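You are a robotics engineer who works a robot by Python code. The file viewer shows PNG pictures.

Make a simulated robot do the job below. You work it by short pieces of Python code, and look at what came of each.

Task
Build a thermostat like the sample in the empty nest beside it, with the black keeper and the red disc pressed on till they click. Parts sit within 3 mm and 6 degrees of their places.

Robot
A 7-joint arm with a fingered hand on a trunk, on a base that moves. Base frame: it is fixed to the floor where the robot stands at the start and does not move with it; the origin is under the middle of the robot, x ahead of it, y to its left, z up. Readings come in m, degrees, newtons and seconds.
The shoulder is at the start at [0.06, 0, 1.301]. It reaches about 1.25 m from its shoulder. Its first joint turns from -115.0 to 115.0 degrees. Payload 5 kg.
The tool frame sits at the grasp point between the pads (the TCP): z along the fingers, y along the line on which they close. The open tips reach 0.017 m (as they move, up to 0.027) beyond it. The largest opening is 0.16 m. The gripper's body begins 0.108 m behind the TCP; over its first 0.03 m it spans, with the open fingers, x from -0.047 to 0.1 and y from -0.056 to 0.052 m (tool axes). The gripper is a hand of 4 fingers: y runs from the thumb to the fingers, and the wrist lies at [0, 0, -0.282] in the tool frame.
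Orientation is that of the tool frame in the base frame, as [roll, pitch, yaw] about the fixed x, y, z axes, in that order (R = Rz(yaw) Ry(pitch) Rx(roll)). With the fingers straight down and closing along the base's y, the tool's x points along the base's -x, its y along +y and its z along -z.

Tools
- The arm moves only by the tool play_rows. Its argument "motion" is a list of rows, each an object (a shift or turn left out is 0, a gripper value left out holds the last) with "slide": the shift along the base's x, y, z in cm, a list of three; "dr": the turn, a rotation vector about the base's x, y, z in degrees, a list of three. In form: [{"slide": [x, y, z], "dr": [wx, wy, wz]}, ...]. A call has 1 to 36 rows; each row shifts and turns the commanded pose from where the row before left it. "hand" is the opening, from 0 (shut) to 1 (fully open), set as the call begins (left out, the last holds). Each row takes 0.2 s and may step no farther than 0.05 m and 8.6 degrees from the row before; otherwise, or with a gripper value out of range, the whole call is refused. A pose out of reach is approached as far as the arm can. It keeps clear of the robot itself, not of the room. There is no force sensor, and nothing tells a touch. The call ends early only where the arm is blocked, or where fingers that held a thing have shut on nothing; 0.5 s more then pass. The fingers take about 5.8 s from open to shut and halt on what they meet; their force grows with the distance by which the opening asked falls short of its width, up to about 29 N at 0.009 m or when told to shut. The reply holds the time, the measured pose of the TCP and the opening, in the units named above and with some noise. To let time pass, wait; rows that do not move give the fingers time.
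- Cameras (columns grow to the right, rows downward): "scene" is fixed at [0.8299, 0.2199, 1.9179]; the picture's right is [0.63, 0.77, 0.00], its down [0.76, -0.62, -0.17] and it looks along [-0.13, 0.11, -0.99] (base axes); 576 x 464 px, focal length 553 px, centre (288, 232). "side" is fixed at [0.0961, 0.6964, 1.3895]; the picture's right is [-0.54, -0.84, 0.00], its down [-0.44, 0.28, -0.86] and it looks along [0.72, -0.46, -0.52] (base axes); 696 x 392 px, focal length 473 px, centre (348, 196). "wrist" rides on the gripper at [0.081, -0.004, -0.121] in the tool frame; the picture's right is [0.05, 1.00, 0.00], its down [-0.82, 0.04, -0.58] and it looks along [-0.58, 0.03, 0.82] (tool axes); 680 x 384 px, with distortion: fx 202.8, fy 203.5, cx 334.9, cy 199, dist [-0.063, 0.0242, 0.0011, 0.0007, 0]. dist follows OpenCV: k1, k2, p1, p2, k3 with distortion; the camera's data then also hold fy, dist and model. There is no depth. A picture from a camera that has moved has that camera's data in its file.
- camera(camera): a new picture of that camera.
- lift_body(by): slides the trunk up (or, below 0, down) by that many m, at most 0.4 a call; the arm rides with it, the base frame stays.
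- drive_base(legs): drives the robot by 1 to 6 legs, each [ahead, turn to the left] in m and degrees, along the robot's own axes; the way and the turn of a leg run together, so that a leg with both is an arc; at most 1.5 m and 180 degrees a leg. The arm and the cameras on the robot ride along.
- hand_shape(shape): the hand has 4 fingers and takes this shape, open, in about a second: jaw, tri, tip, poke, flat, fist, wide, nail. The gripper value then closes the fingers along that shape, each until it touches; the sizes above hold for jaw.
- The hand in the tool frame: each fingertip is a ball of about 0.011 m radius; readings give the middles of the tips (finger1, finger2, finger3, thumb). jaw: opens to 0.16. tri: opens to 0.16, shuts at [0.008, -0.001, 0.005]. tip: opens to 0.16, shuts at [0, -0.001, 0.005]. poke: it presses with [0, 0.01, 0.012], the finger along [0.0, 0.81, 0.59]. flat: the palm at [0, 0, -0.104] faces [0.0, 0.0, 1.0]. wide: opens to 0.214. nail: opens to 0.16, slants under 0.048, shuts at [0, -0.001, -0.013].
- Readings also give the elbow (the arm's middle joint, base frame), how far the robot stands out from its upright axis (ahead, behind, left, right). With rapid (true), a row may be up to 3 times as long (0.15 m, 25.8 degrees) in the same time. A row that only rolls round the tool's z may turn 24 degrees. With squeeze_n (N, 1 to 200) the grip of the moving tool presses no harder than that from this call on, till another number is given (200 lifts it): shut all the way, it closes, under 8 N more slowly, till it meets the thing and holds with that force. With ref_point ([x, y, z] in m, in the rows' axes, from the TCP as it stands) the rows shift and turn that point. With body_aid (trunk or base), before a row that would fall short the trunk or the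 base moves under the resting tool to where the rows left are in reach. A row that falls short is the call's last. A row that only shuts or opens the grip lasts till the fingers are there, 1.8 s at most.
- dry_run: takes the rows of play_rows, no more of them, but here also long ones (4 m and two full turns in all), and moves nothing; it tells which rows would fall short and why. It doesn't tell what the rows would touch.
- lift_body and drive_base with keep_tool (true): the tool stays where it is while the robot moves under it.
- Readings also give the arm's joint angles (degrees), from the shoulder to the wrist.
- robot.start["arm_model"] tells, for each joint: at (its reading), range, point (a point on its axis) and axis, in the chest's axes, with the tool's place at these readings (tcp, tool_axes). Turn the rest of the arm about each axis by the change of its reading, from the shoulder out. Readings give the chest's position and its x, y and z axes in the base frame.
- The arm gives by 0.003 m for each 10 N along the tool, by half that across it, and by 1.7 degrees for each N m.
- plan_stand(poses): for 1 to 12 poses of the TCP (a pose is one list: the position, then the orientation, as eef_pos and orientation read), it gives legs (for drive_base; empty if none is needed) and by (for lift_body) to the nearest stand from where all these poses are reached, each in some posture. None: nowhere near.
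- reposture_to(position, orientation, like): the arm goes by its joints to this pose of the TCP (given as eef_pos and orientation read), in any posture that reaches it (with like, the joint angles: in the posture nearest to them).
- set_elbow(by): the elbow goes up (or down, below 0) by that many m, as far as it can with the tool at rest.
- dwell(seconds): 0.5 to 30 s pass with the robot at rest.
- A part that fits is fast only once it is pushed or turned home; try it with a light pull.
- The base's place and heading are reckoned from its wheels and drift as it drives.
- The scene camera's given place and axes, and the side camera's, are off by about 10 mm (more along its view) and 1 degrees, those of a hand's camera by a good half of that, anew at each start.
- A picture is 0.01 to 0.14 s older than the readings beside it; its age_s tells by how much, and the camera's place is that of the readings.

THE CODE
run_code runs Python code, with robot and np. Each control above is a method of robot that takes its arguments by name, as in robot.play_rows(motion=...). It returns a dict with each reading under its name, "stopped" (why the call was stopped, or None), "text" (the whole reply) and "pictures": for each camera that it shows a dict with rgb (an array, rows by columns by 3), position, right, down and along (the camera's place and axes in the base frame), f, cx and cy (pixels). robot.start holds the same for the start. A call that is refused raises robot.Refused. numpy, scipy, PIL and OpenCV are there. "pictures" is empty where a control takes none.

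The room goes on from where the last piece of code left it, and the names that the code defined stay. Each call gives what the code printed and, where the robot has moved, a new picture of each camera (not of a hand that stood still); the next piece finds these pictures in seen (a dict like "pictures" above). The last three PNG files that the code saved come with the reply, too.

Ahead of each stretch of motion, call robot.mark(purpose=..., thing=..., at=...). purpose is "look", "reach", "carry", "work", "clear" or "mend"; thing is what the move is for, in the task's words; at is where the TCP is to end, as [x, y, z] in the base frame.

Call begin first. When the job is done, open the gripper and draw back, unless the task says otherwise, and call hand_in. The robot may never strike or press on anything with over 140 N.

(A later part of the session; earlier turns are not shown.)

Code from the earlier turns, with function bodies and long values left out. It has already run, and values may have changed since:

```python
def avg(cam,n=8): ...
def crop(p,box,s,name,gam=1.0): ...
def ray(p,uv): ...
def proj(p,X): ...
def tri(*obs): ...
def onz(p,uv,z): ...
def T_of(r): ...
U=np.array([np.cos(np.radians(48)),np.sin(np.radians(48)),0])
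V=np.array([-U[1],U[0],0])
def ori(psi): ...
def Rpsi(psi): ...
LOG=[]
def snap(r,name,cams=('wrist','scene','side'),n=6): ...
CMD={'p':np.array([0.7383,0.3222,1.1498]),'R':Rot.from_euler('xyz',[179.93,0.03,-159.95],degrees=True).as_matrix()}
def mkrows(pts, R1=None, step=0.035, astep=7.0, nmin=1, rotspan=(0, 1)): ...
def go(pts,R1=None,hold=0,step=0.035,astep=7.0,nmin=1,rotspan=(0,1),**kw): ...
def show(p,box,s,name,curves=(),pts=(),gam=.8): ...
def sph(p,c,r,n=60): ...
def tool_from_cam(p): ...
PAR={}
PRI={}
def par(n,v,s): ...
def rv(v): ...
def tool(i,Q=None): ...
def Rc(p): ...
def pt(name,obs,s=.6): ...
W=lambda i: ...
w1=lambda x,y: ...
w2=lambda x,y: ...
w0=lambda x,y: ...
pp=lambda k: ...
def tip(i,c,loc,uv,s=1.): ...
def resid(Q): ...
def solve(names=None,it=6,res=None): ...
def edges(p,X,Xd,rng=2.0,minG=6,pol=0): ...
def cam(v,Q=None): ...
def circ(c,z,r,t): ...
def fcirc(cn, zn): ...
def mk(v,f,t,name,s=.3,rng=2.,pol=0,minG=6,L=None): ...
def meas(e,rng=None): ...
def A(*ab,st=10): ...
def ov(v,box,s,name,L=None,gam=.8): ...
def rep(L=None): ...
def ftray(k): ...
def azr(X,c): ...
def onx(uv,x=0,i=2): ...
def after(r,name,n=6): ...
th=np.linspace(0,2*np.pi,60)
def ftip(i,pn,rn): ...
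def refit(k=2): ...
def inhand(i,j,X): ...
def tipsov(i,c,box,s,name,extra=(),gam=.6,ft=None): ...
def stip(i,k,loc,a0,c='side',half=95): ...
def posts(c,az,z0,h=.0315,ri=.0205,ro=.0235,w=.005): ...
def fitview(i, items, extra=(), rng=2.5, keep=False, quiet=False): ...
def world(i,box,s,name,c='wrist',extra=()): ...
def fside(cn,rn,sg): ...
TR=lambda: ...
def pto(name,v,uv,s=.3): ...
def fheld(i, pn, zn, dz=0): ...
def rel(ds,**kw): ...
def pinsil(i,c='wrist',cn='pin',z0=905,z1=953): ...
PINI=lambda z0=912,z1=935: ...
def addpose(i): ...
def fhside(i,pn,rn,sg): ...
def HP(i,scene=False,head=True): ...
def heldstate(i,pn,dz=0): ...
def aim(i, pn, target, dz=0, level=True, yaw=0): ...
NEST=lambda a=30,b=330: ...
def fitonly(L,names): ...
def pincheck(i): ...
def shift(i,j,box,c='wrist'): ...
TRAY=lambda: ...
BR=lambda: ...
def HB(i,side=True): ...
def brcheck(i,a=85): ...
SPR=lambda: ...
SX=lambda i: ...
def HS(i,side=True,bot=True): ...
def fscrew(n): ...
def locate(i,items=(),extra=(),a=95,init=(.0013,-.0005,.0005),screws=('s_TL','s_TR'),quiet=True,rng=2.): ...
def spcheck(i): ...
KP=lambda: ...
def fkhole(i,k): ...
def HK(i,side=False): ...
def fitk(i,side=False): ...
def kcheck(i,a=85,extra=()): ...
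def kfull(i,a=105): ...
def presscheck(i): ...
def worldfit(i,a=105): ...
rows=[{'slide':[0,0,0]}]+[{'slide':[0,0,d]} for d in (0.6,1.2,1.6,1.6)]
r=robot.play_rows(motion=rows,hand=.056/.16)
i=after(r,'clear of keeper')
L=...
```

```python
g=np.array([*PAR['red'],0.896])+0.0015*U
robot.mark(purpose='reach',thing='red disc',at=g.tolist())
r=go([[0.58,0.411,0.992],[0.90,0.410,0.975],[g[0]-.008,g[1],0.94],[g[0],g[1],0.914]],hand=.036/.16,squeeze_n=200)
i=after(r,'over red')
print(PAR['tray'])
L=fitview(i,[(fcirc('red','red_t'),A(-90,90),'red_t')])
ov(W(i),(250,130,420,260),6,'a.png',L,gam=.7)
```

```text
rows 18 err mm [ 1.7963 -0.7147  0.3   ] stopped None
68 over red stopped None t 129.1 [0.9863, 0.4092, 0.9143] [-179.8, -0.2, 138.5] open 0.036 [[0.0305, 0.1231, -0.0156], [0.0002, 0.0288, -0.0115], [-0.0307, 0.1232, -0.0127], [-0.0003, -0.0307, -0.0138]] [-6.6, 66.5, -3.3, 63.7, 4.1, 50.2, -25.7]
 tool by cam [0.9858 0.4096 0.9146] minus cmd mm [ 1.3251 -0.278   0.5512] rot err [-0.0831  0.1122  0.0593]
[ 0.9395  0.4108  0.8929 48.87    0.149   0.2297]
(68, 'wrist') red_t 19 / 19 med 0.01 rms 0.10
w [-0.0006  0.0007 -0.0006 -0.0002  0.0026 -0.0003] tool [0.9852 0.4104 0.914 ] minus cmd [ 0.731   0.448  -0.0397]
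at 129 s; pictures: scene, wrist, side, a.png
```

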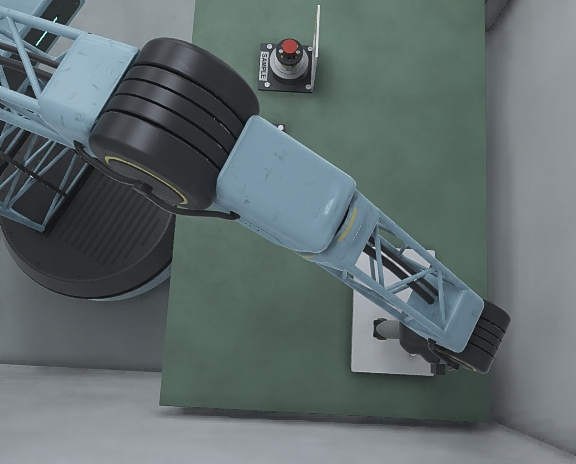

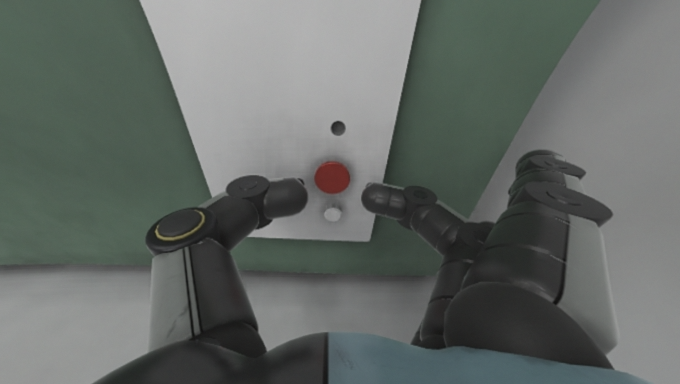

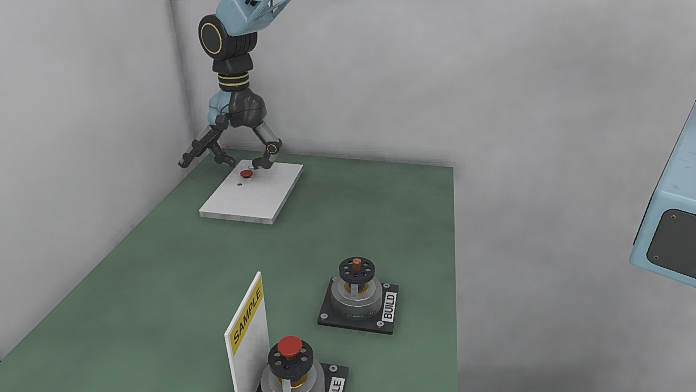

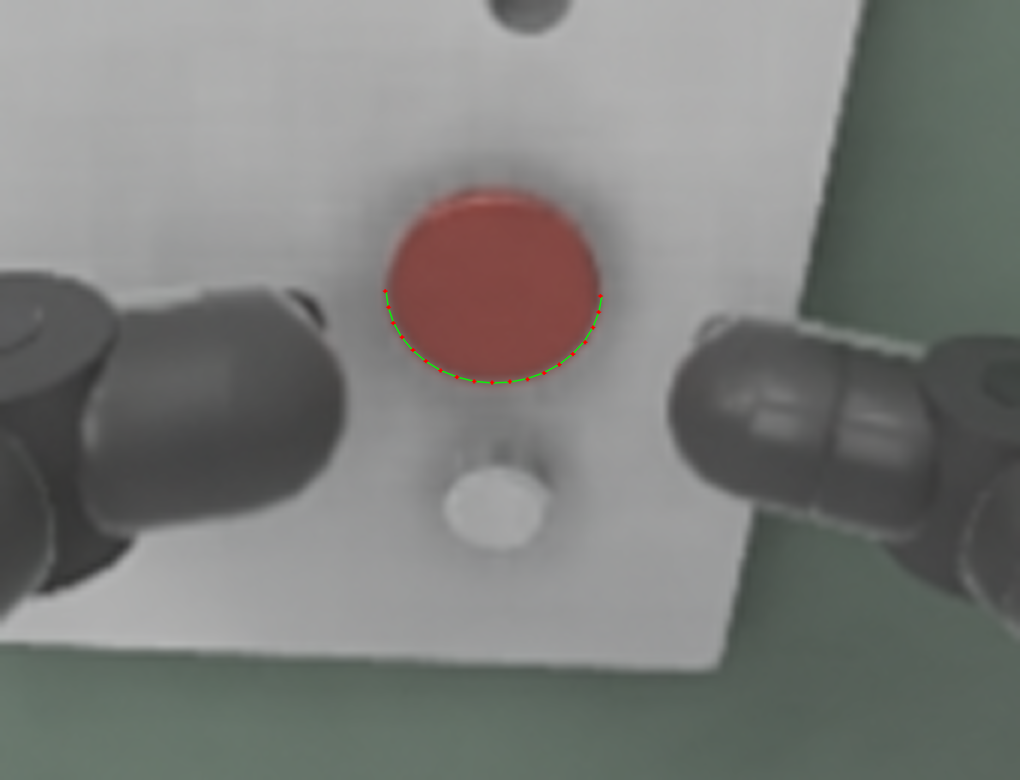

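```python
t,R=tool(i);print('red in tool mm',R.T@(np.array([*PAR['red'],.902])-t)*1000)
p=cam(W(i))
def ontoolx(i,uv,x=0):
    t,R=tool(i);p=cam(W(i));q=onz(p,uv,0.8);o=R.T@(p['position']-t);d=R.T@(q-p['position']);return (o+d*(x-o[0])/d[0])*1000
for nm,uv in (('thumb nail',(250+322/6,130+308/6)),('thumb nail top',(250+300/6,130+290/6)),('thumb ball',(250+346/6,130+400/6)),('f nail',(250+698/6,130+330/6)),('f nail top',(250+715/6,130+314/6)),('f ball',(250+668/6,130+410/6))):
    print(nm,ontoolx(i,(uv[0]-.5,uv[1]-.5)))
show(p,(280,165,390,215),10,'a.png',gam=.55)
```

```text
red in tool mm [ 0.2556 -2.2911 11.966 ]
thumb nail [  0.     -24.3243   8.0687]
thumb nail top [  0.     -27.7046  12.3658]
thumb ball [  0.     -19.1196 -11.7682]
f nail [ 0.     22.998   5.9388]
f nail top [ 0.     25.7125 10.0095]
f ball [  0.      17.3432 -11.6238]
at 129 s; pictures: a.png
```

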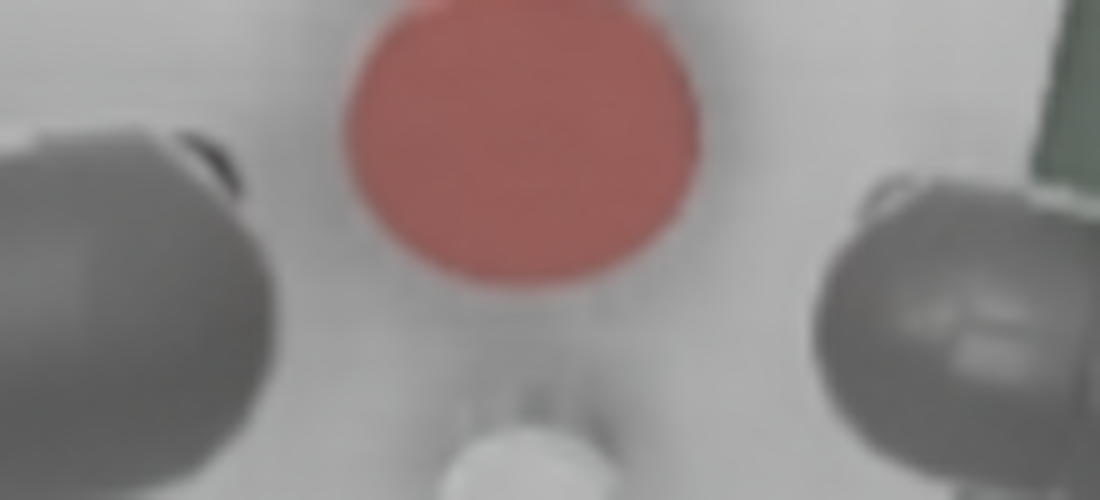

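```python
d=-0.0007*U+0.0002*V
r=go([CMD['p']+d+[0,0,-.008],np.array([*(CMD['p']+d)[:2],0.896])],step=.008,nmin=3)
i=after(r,'at red')
L=fitview(i,[(fcirc('red','red_t'),A(-90,90),'red_t')])
t,R=tool(i);print('red in tool mm',R.T@(np.array([*PAR['red'],.902])-t)*1000)
ov(W(i),(270,150,400,240),8,'a.png',L,gam=.7)
```

```text
rows 3 err mm [-0.5867  0.8717  1.4   ] stopped None
69 at red stopped None t 130.1 [0.9833, 0.4104, 0.8974] [-179.9, -0.2, 138.5] open 0.036 [[0.0305, 0.1231, -0.0156], [0.0002, 0.0288, -0.0115], [-0.0307, 0.1232, -0.0127], [-0.0003, -0.0307, -0.0138]] [-6.6, 67.6, -3.2, 63.6, 4.1, 49.0, -25.7]
 tool by cam [0.9838 0.4099 0.8989] minus cmd mm [-0.0996  0.4032  2.8554] rot err [-0.0564 -0.0048  0.1853]
(69, 'wrist') red_t 19 / 19 med -0.02 rms 0.12
w [-0.0006  0.0006 -0.0009  0.0013  0.0007 -0.0001] tool [0.9832 0.4106 0.898 ] minus cmd [-0.664   1.0227  1.9714]
red in tool mm [-1.3691 -1.1324 -4.0269]
at 130 s; pictures: scene, wrist, side, a.png
```

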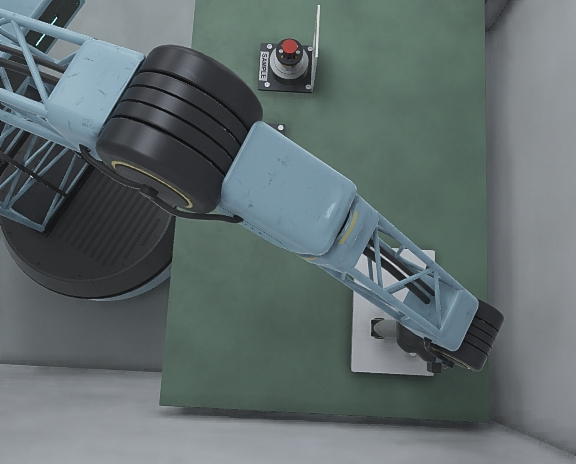

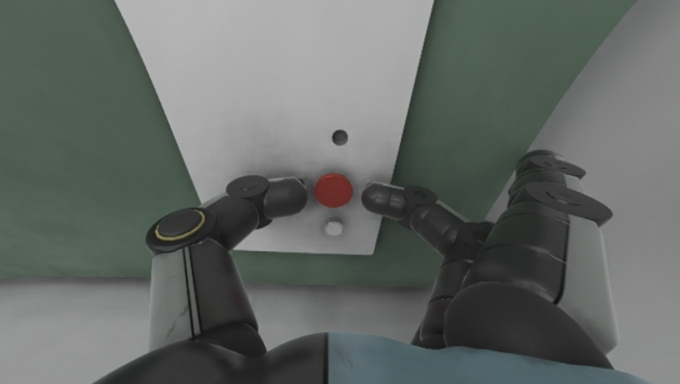

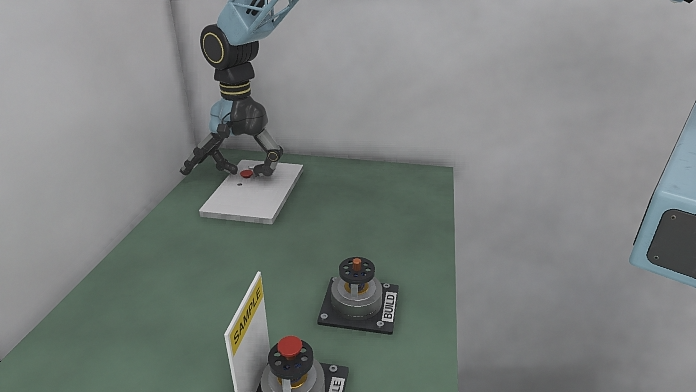

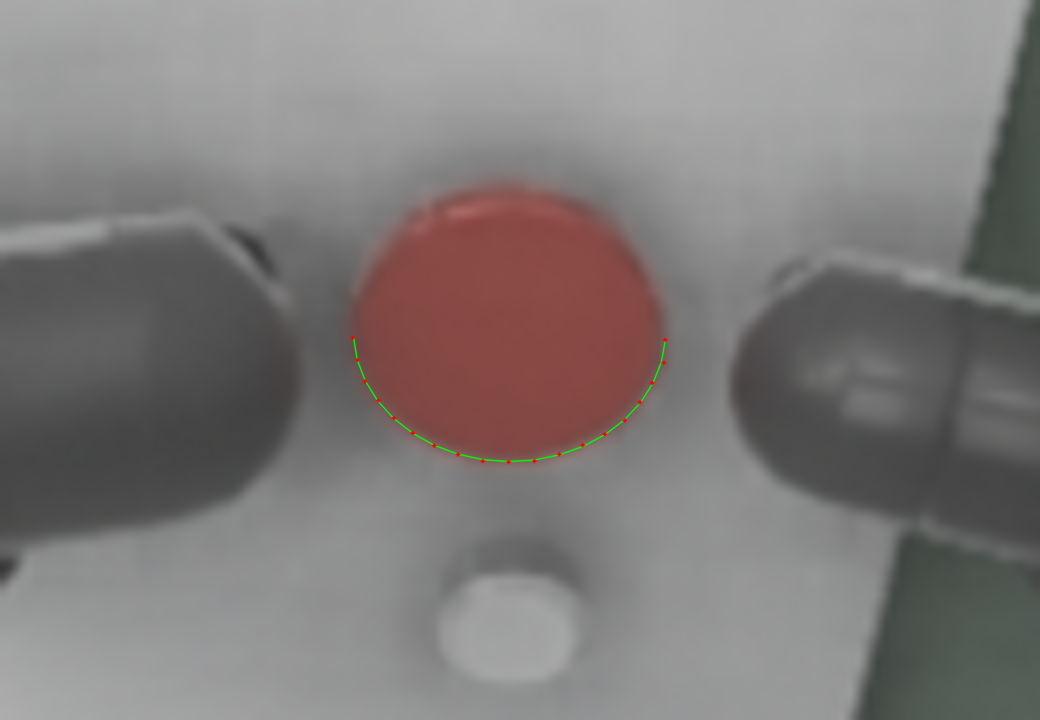

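```python
d=(-1.2*V)
r=rel([[d[0]/2,d[1]/2,-1.2],[d[0]/2,d[1]/2,-1.0]])
i=after(r,'at red 2')
L=fitview(i,[(fcirc('red','red_t'),A(-90,90),'red_t')])
t,R=tool(i);h=R.T@(np.array([*PAR['red'],.902])-t)*1000;print('red in tool mm',h)
if abs(h[0])<1.0 and -3<h[1]<0 and -9<h[2]<-5.3:
    r=robot.play_rows(motion=[{'slide':[0,0,0]}],hand=0,squeeze_n=5)
    i=after(r,'red gripped');print(r['opening'])
world(i,(270,150,400,240),8,'a.png')
```

```text
err mm [0.7216 0.8746 2.6   ] stopped None
70 at red 2 stopped None t 130.7 [0.9855, 0.4096, 0.8964] [-179.9, -0.2, 138.5] open 0.036 [[0.0305, 0.1231, -0.0156], [0.0002, 0.0288, -0.0115], [-0.0307, 0.1232, -0.0127], [-0.0003, -0.0307, -0.0138]] [-6.6, 67.9, -3.1, 63.3, 4.1, 49.0, -25.7]
 tool by cam [0.9852 0.4103 0.8956] minus cmd mm [0.4405 1.546  1.7989] rot err [0.0231 0.0735 0.0692]
(70, 'wrist') red_t 19 / 19 med 0.02 rms 0.15
w [-0.0008 -0.0003 -0.0002  0.0015  0.0022 -0.0001] tool [0.9844 0.41   0.8954] minus cmd [-0.3926  1.2414  1.5981]
red in tool mm [-0.1021 -1.4645 -6.6012]
71 red gripped stopped None t 132.2 [0.9837, 0.4089, 0.8966] [-179.9, -0.2, 138.5] open 0.0213 [[0.0299, 0.1134, -0.005], [-0.0003, 0.0196, -0.0121], [-0.0301, 0.1132, -0.0054], [0.0002, -0.024, -0.0148]] [-6.5, 67.8, -3.2, 63.4, 4.0, 49.0, -25.8]
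 tool by cam [0.9837 0.4085 0.8976] minus cmd mm [-1.0338 -0.1852  3.7834] rot err [0.0445 0.0704 0.0909]
0.0213
at 132 s; pictures: scene, wrist, side, a.png
```

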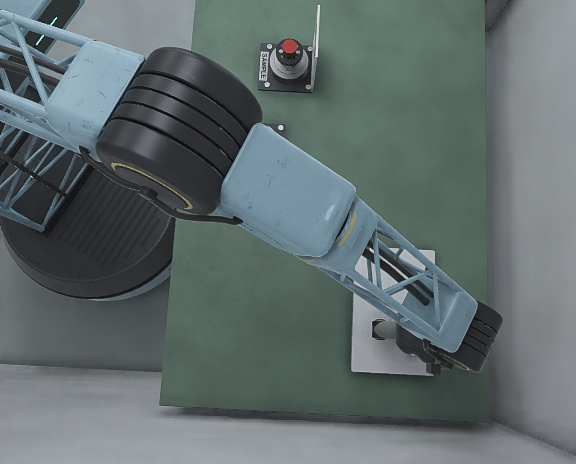

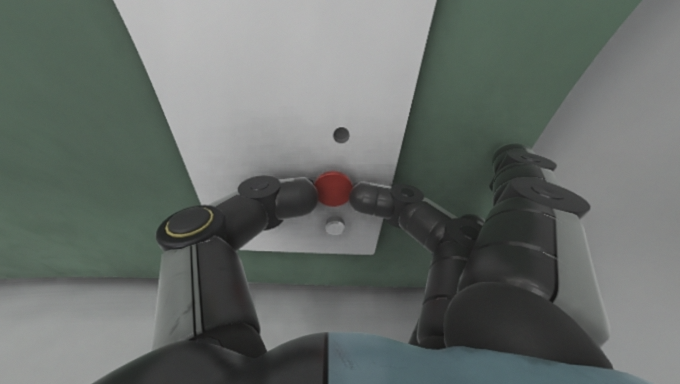

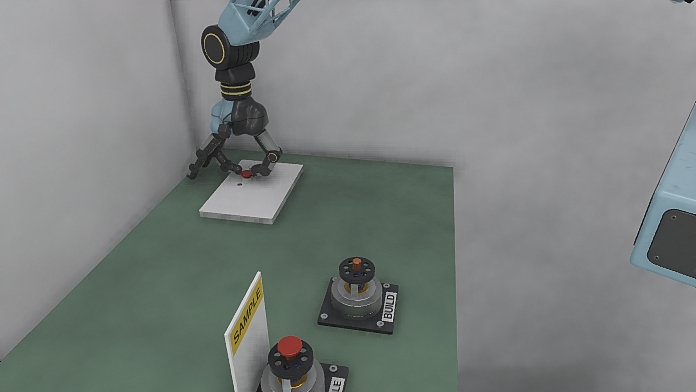

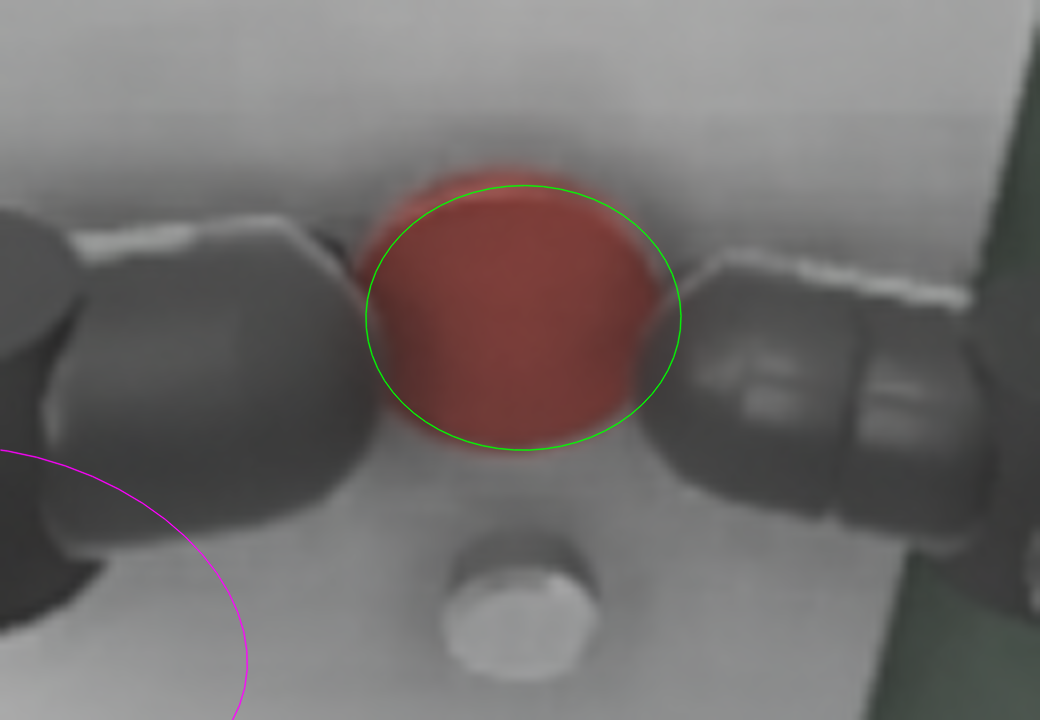

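```python
robot.mark(purpose='carry',thing='red disc',at=[0.5322,0.4115,0.9665])
r=rel([[0,0,1.5],[0,0,1.5],[0,0,1.5],[0,0,2],[0,0,2.5]])
i=after(r,'red lifted a little');print(r['opening'])
world(i,(270,150,400,240),8,'a.png')
world(i,(215,145,285,195),13,'b.png',c='side')
```

```text
err mm [-0.7784 -0.7254  0.3   ] stopped None
72 red lifted a little stopped None t 133.6 [0.984, 0.408, 0.9031] [180.0, -0.2, 138.4] open 0.0204 [[0.0295, 0.1004, 0.0028], [-0.0003, 0.0196, -0.0121], [-0.03, 0.1012, 0.0014], [0.0002, -0.024, -0.0148]] [-6.5, 67.2, -3.1, 63.8, 4.0, 49.3, -25.7]
 tool by cam [0.9842 0.4101 0.9036] minus cmd mm [-0.5621  1.3326  0.8132] rot err [0.0417 0.0454 0.1125]
0.0204
at 134 s; pictures: scene, wrist, side, a.png, b.png
```

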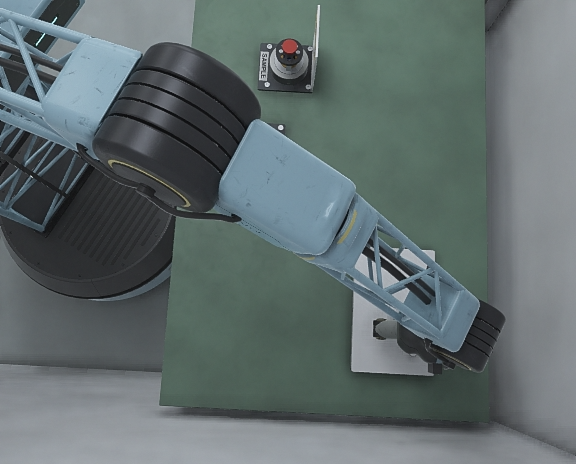

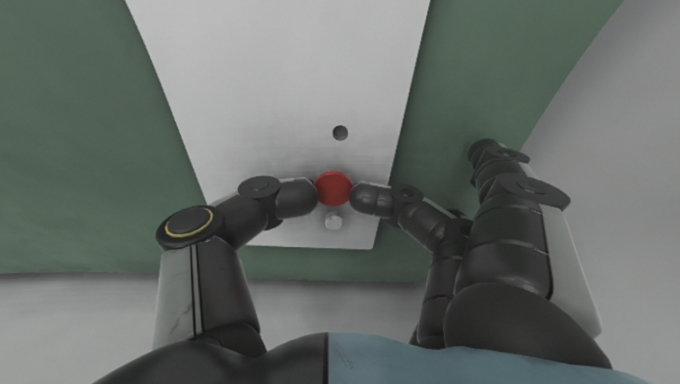

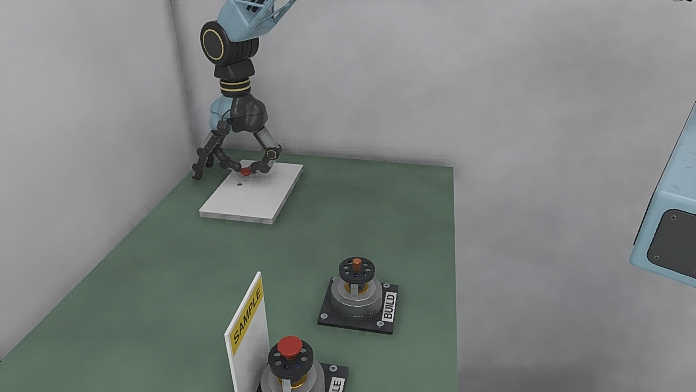

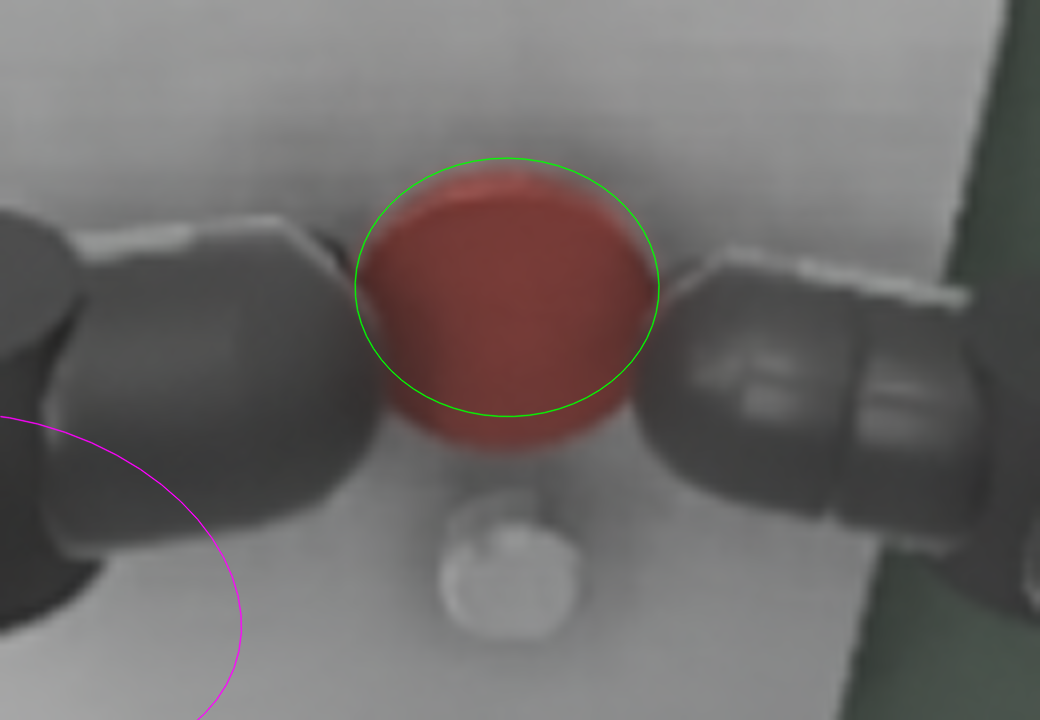

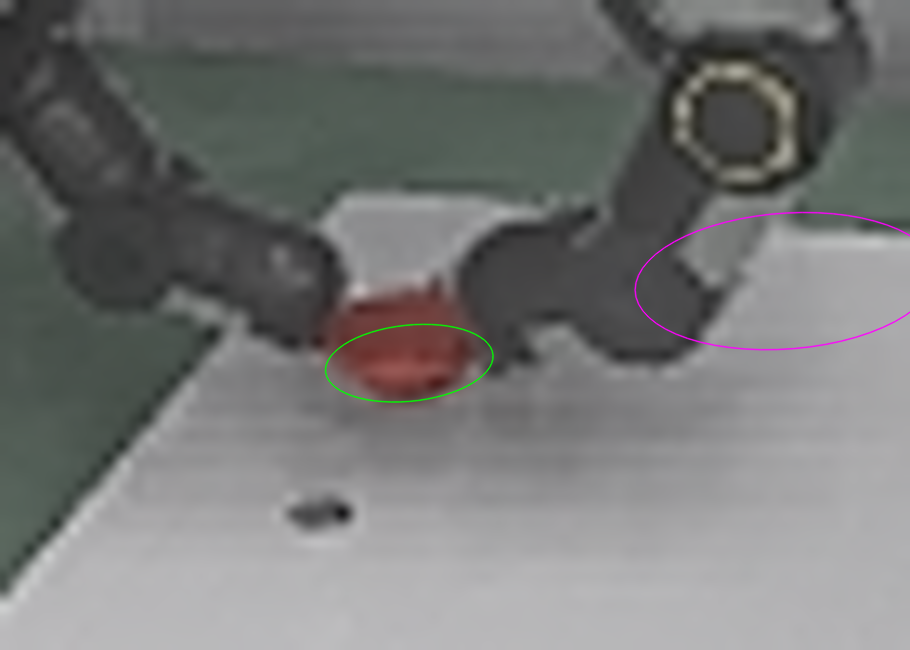

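```python
tg=np.array([0.5322,0.4103,0.978])+0.0022*U-np.array([.0008,-.0004,.001])
p0=CMD['p'].copy()
r=go([p0+[-.003,0,.025],[0.92,0.410,0.975],[0.60,0.412,0.995],tg+[.012,0,.01],tg],step=.03)
i=after(r,'red over stem');print(r['opening'])
L=locate(i,[],[],a=105)
ov(W(i),(260,90,420,230),6,'a.png',L,gam=.6)
world(i,(315,220,400,300),11,'b.png',c='side')
```

```text
rows 22 err mm [-2.3721  0.8651  1.1   ] stopped None
73 red over stem stopped None t 138.4 [0.5305, 0.4132, 0.9781] [180.0, -0.1, 138.4] open 0.0205 [[0.0295, 0.1004, 0.0028], [-0.0003, 0.0196, -0.0121], [-0.03, 0.1012, 0.0014], [0.0002, -0.024, -0.0148]] [-31.6, 33.9, -3.3, 129.8, 7.0, 16.4, -6.3]
 tool by cam [0.5318 0.4126 0.9779] minus cmd mm [-1.1037  0.2774  0.8961] rot err [-0.0898 -0.0148  0.1406]
0.0205
rms 0.5527918439286207
tool [0.5326 0.4127 0.9788] minus cmd [-0.2909  0.3803  1.7524]
at 138 s; pictures: scene, wrist, side, a.png, b.png
```

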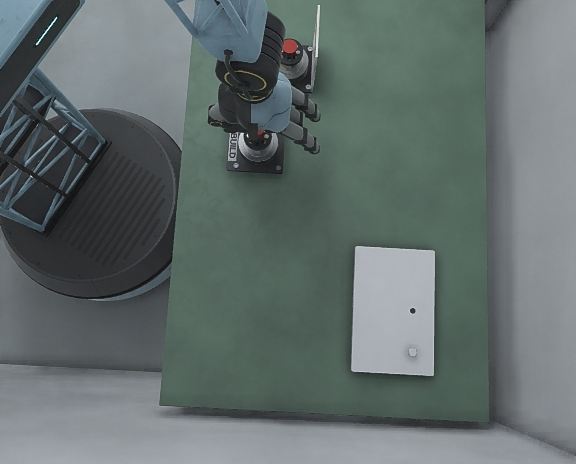

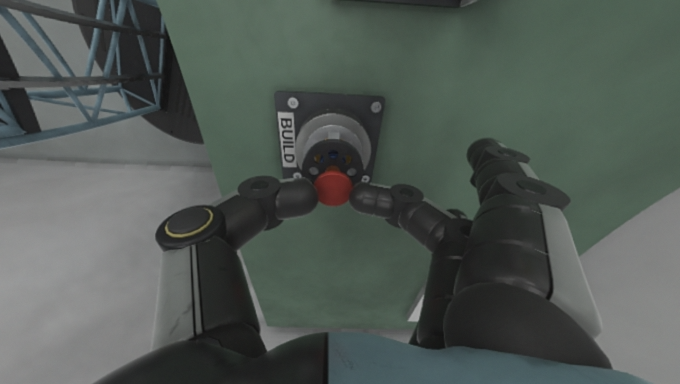

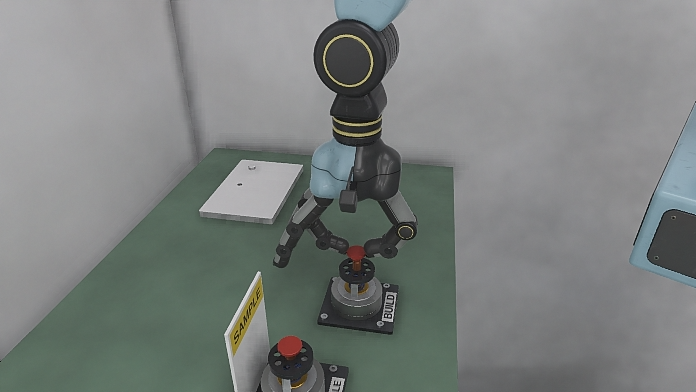

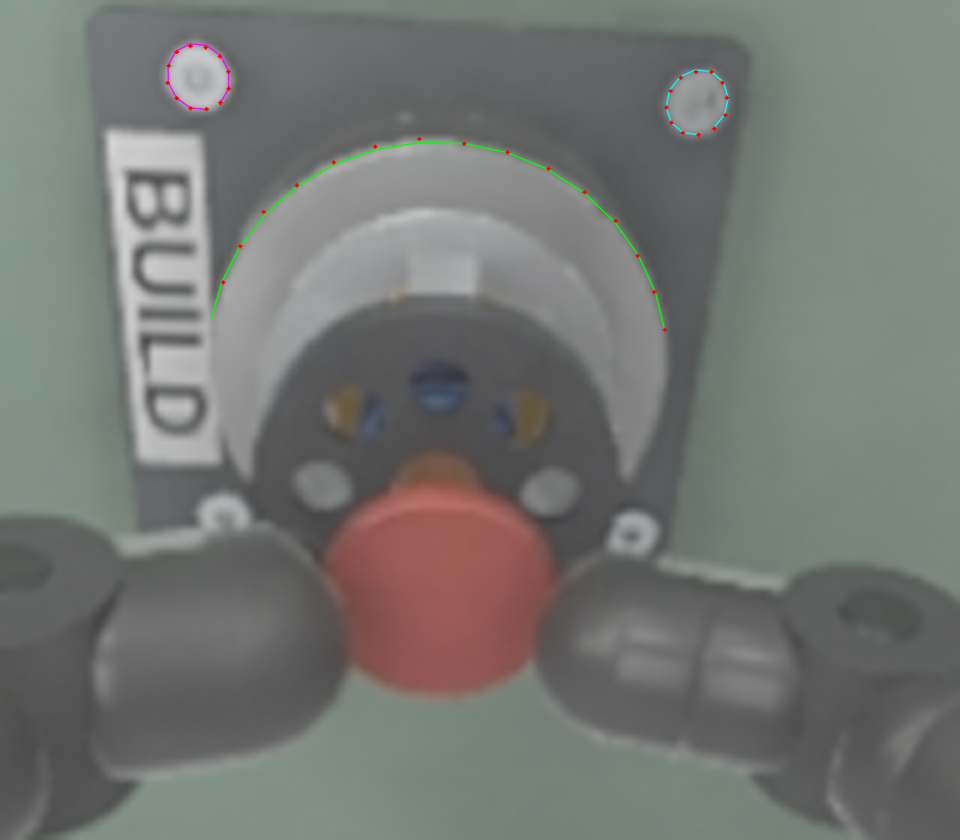

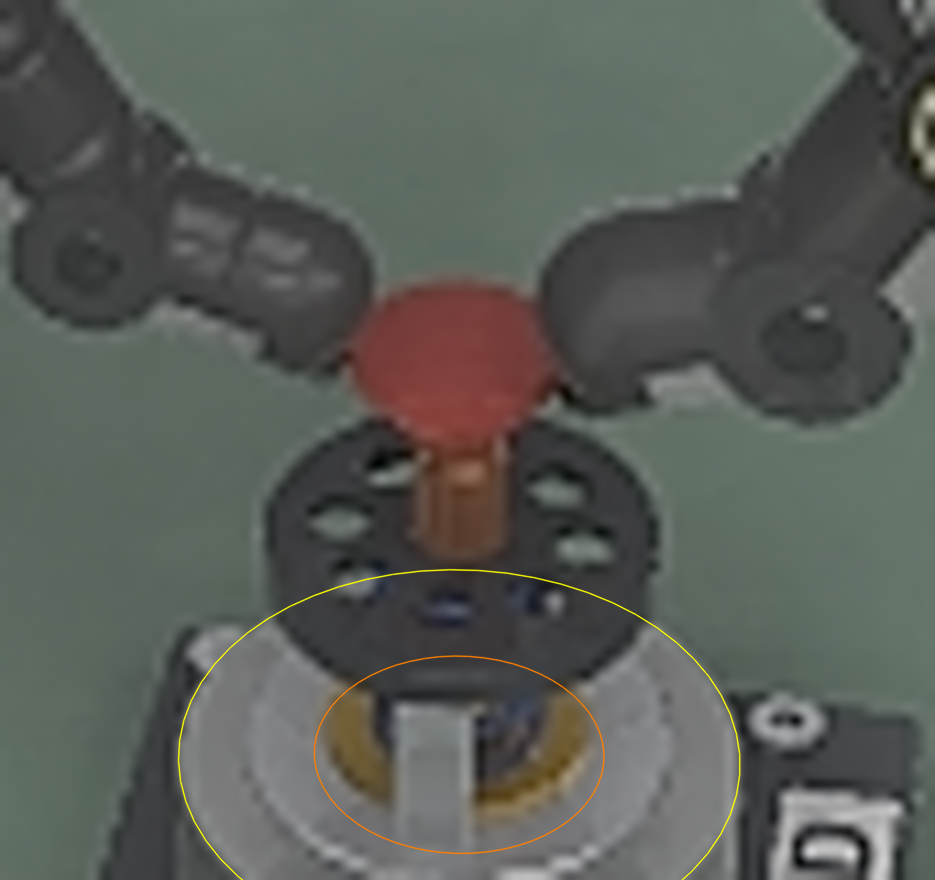

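```python
# rim thickness from the level disc on the tray
par('red_b',[0.899,0.0139],[.002,.00001]);L0=[]
for k in (68,69,70): mk(W(k),fcirc('red','red_b'),A(120,240),'red_b',L=L0,minG=3)
fitonly(L0,['red_b'])
TH=0.902-PAR['red_b'][0];print('thick',TH)
par('hr',[0,-0.002,-0.006,0,0],[.002,.002,.002,4,4]);par('r_w',[0.0139],[.0001])
show(cam((i,'scene')),(235,110,285,165),16,'c.png',[proj(cam((i,'scene')),fheld(i,'hr','r_w')(PAR,cam((i,'scene')),np.arange(0,361,10)))],gam=.6)
```

```text
(68, 'wrist') red_b 13 / 13 med -0.11 rms 0.45
(69, 'wrist') red_b 13 / 13 med 0.17 rms 0.50
(70, 'wrist') red_b 12 / 13 med -0.05 rms 0.43
red_b [0.8997 0.0139] [0.0001 0.    ]
thick 0.002283225715348447
at 138 s; pictures: c.png
```

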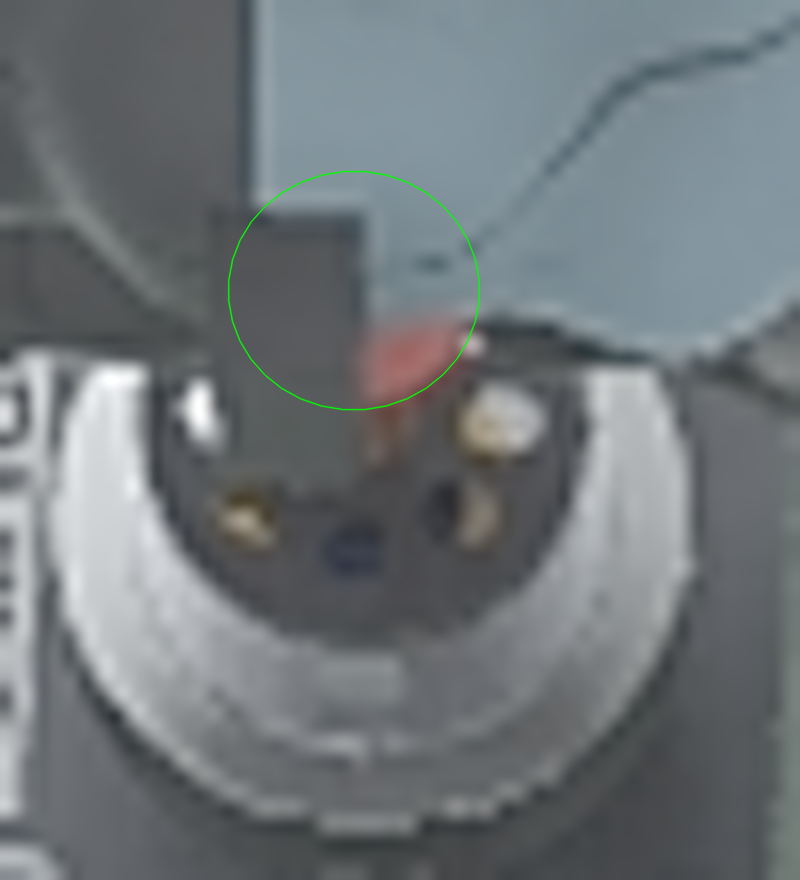

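```python
import cv2
from scipy.ndimage import map_coordinates
def redness(p):
    a=p['rgb'].astype(float);return a[...,0]-a[...,1]
for k in (70,71,72,73):
    a=redness(cam(W(k)));col=a[160:215,329:338].mean(1);pk=np.median(col[22:38])
    top0=np.median(col[2:5]) if k<73 else 0;bot0=np.median(col[50:54])
    y=np.arange(160,215);t_=np.interp((pk+top0)/2,col[7:16],y[7:16]);b_=np.interp(-(pk+bot0)/2,-col[40:50],y[40:50])
    rows_=[]
    for yy in (177,180,200):
        row=a[yy,305:362];pk2=np.median(row[24:34]);x=np.arange(305,362);m=row>pk2/2;i0=np.argmax(m);i1=len(m)-1-np.argmax(m[::-1])
        l=x[i0]-(row[i0]-pk2/2)/(row[i0]-row[i0-1]);r_=x[i1]+(row[i1]-pk2/2)/(row[i1]-row[i1+1]);rows_.append((round((l+r_)/2,2),round(r_-l,2)))
    print(k,round(t_,2),round(b_,2),np.array(rows_).tolist())
ims=[cam(W(k))['rgb'][160:215,300:368] for k in (71,72,73)]
im=np.concatenate(ims,1);im=(255*(im/255.)**.6).astype(np.uint8)
from PIL import Image
Image.fromarray(im).resize((im.shape[1]*7,im.shape[0]*7),Image.BICUBIC).save('a.png')
```

```text
70 173.3 207.88 [[332.64, 23.41], [332.53, 29.43], [332.86, 33.64]]
71 170.69 205.66 [[332.84, 29.45], [332.7, 33.14], [333.56, 28.26]]
72 170.34 205.56 [[332.75, 29.77], [332.53, 33.32], [333.62, 27.36]]
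73 169.08 205.42 [[332.65, 29.84], [332.71, 33.47], [332.96, 27.92]]
at 138 s; pictures: a.png
```

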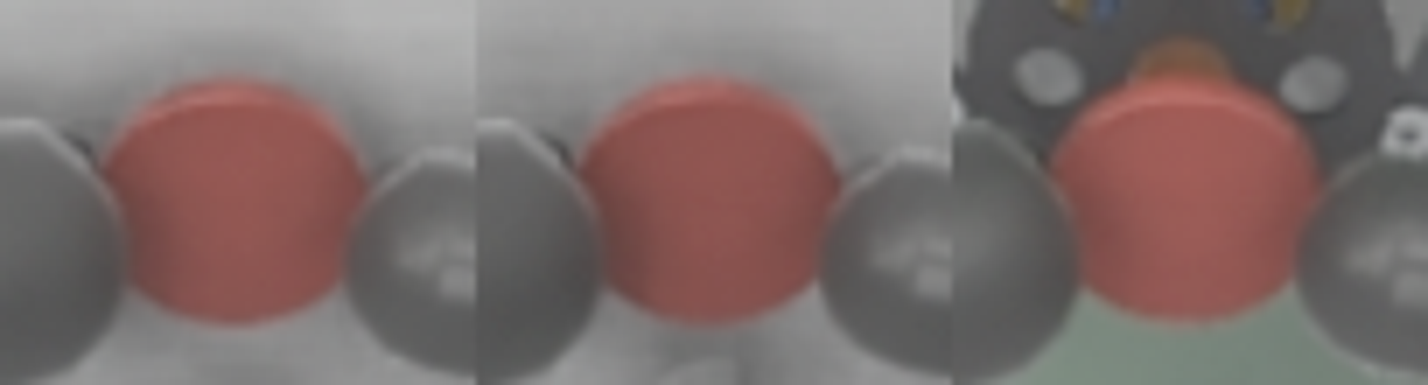

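```python
RG=np.array([1.,-.5,-.5])
def redfit(i,quiet=False,a=105):
    par('hr',PAR['hr'].copy(),[.002,.002,.002,1.5,1.5]);PRI['hr'][0][:]=[0.0005,-0.002,-0.0055,0,0]
    S=(i,'side')
    it=[(fheld(i,'hr','r_w'),A(-48,48,st=8),'far'),(fheld(i,'hr','r_w',.0025),A(110,150,210,250,st=8),'near'),
        (fheld(i,'hr','r_w'),A(-45,45,st=9),'far',S),(fheld(i,'hr','r_w',.0025),A(105,140,220,255,st=7),'near',S),
        (fcirc('bk','bk_b'),A(115,245),'bk_b'),(fcirc('bk','bk_b'),A(115,245),'bk_b',S)]
    L=locate(i,it,['hr'],a=a,quiet=quiet,init=None)
    c,ax=heldstate(i,'hr',.009);print('hub bottom minus stem top mm',(c-[*PAR['bp'],.966])*1000,'u,v',(c[:2]-PAR['bp'])@U[:2]*1000,(c[:2]-PAR['bp'])@V[:2]*1000,'top z',c[2]+.009)
    ov(W(i),(280,130,390,220),8,'a.png',L,gam=.6);ov(S,(325,232,390,300),13,'b.png',L,gam=.6)
    return L
L=redfit(i)
# bias check of the same side-view edges on the sample disc
par('s_redb',[PAR['s_red'][0]-.0025,.0139],[.001,.001]);par('s_redt',[PAR['s_red'][0],.0139],[.001,.001]);L2=[]
mk((i,'side'),fcirc('samp','s_redt'),A(-45,45,st=9),'far',L=L2);mk((i,'side'),fcirc('samp','s_redb'),A(105,140,220,255,st=7),'near',L=L2);rep(L2)
```

```text
rms 0.6748129373111906
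(73, 'wrist') nest_o 15 / 16 med 0.12 rms 0.26
(73, 'wrist') s_TL 12 / 12 med -0.05 rms 0.20
(73, 'wrist') s_TR 12 / 12 med -0.06 rms 0.19
(73, 'wrist') far 13 / 13 med -0.01 rms 0.12
(73, 'wrist') near 12 / 12 med -0.01 rms 0.15
(73, 'side') far 10 / 11 med 0.11 rms 0.33
(73, 'side') near 11 / 12 med 0.02 rms 0.47
(73, 'wrist') bk_b 14 / 14 med -0.02 rms 0.16
(73, 'side') bk_b 14 / 14 med -0.06 rms 0.37
tool [0.5326 0.4127 0.9791] minus cmd [-0.3161  0.3988  2.0995]
hr [ 0.0006 -0.0017 -0.0045 -0.8281 -0.2817] [0.0004 0.0001 0.0006 0.8607 0.7896]
held [0.5311 0.4119 0.9746] minus bh mm [-1.1111  1.2707] axis down [ 0.0126  0.0065 -0.9999] tilt 0.8146679916520682 tool-cmd [-0.3161  0.3988  2.0995]
hub bottom minus stem top mm [-1.0437  1.6346  8.602 ] u,v 0.5163294342271542 1.8693651905241937 top z 0.9836020298650835
(73, 'side') far 11 / 11 med 0.11 rms 0.12
(73, 'side') near 12 / 12 med -0.24 rms 0.72
at 138 s; pictures: a.png, b.png
```

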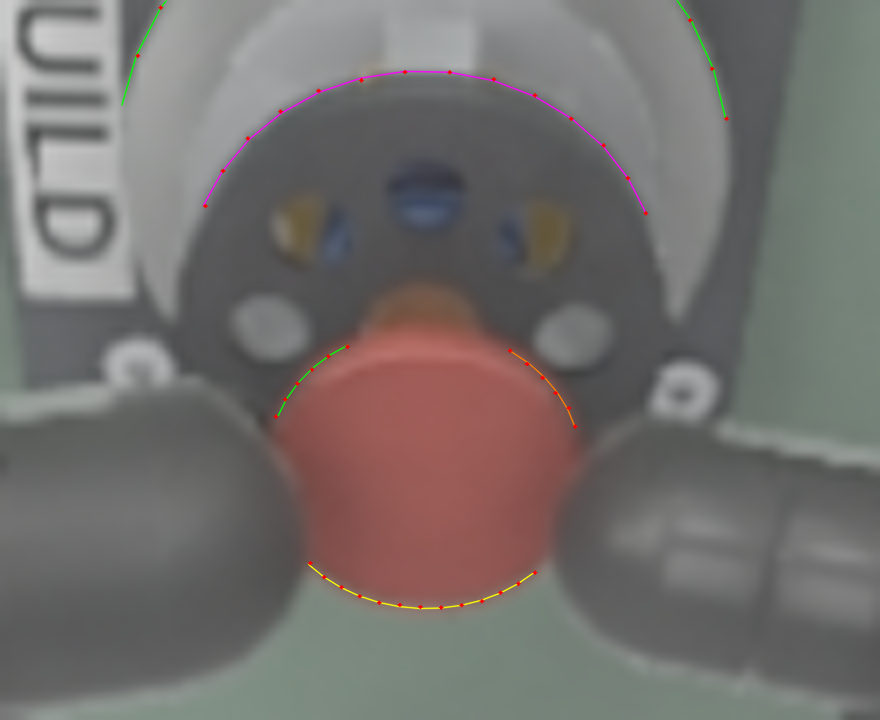

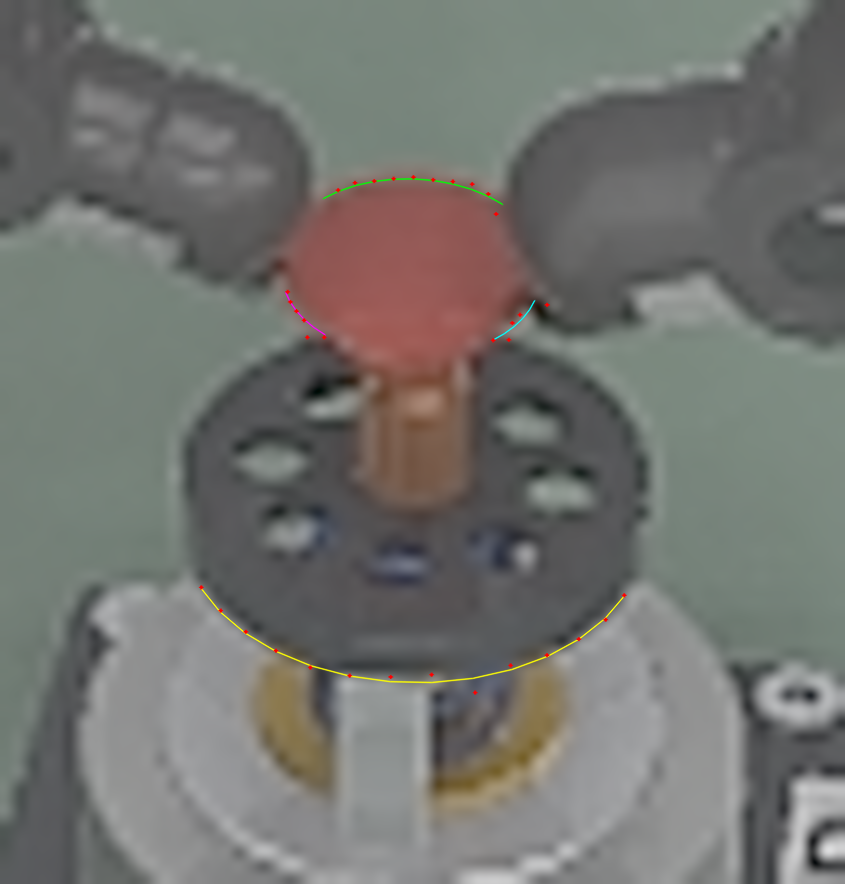

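```python
d=-0.6*U-0.9*V
r=rel([[d[0]/2,d[1]/2,-2.5],[d[0]/2,d[1]/2,-2.2],[0,0,-1.3],[0,0,0]])
i=after(r,'red just over stem');print(r['opening'])
L=redfit(i)
show(cam((i,'scene')),(235,110,285,165),16,'c.png',[proj(cam((i,'scene')),fheld(i,'hr','r_w',.0025)(PAR,cam((i,'scene')),np.arange(0,361,10))),proj(cam((i,'scene')),circ(PAR['bk'],*PAR['bk_b'],th))],gam=.6)
```

```text
err mm [0.1606 1.6132 0.8   ] stopped None
74 red just over stem stopped None t 140.4 [0.5333, 0.4129, 0.9718] [-179.9, -0.2, 138.4] open 0.0205 [[0.0295, 0.1004, 0.0028], [-0.0003, 0.0196, -0.0121], [-0.03, 0.1012, 0.0014], [0.0002, -0.024, -0.0148]] [-31.0, 34.8, -3.0, 129.6, 7.0, 15.8, -6.6]
 tool by cam [0.5329 0.412  0.9709] minus cmd mm [-0.1913  0.6804 -0.1262] rot err [0.0538 0.0716 0.0977]
0.0205
rms 0.8017860426796973
(74, 'wrist') nest_o 15 / 16 med 0.14 rms 0.28
(74, 'wrist') s_TL 12 / 12 med -0.06 rms 0.15
(74, 'wrist') s_TR 12 / 12 med -0.14 rms 0.22
(74, 'wrist') far 13 / 13 med -0.02 rms 0.15
(74, 'wrist') near 12 / 12 med -0.02 rms 0.39
(74, 'side') far 9 / 11 med 0.07 rms 0.16
(74, 'side') near 12 / 12 med -0.32 rms 0.65
(74, 'wrist') bk_b 14 / 14 med 0.05 rms 0.13
(74, 'side') bk_b 14 / 14 med -0.06 rms 0.37
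tool [0.5343 0.4117 0.9727] minus cmd [1.1118 0.4206 1.6653]
hr [ 0.001  -0.0016 -0.0052  0.2304  0.7459] [0.0004 0.0001 0.0006 0.8587 0.7887]
held [0.5323 0.4112 0.9689] minus bh mm [0.09   0.5065] axis down [-0.0156  0.0058 -0.9999] tilt 0.9548350739526537 tool-cmd [1.1118 0.4206 1.6653]
hub bottom minus stem top mm [0.1573 0.8703 2.8578] u,v 0.7520211094086553 0.46540759570794066 top z 0.9778577510904544
at 140 s; pictures: scene, wrist, side, a.png, b.png, c.png
```

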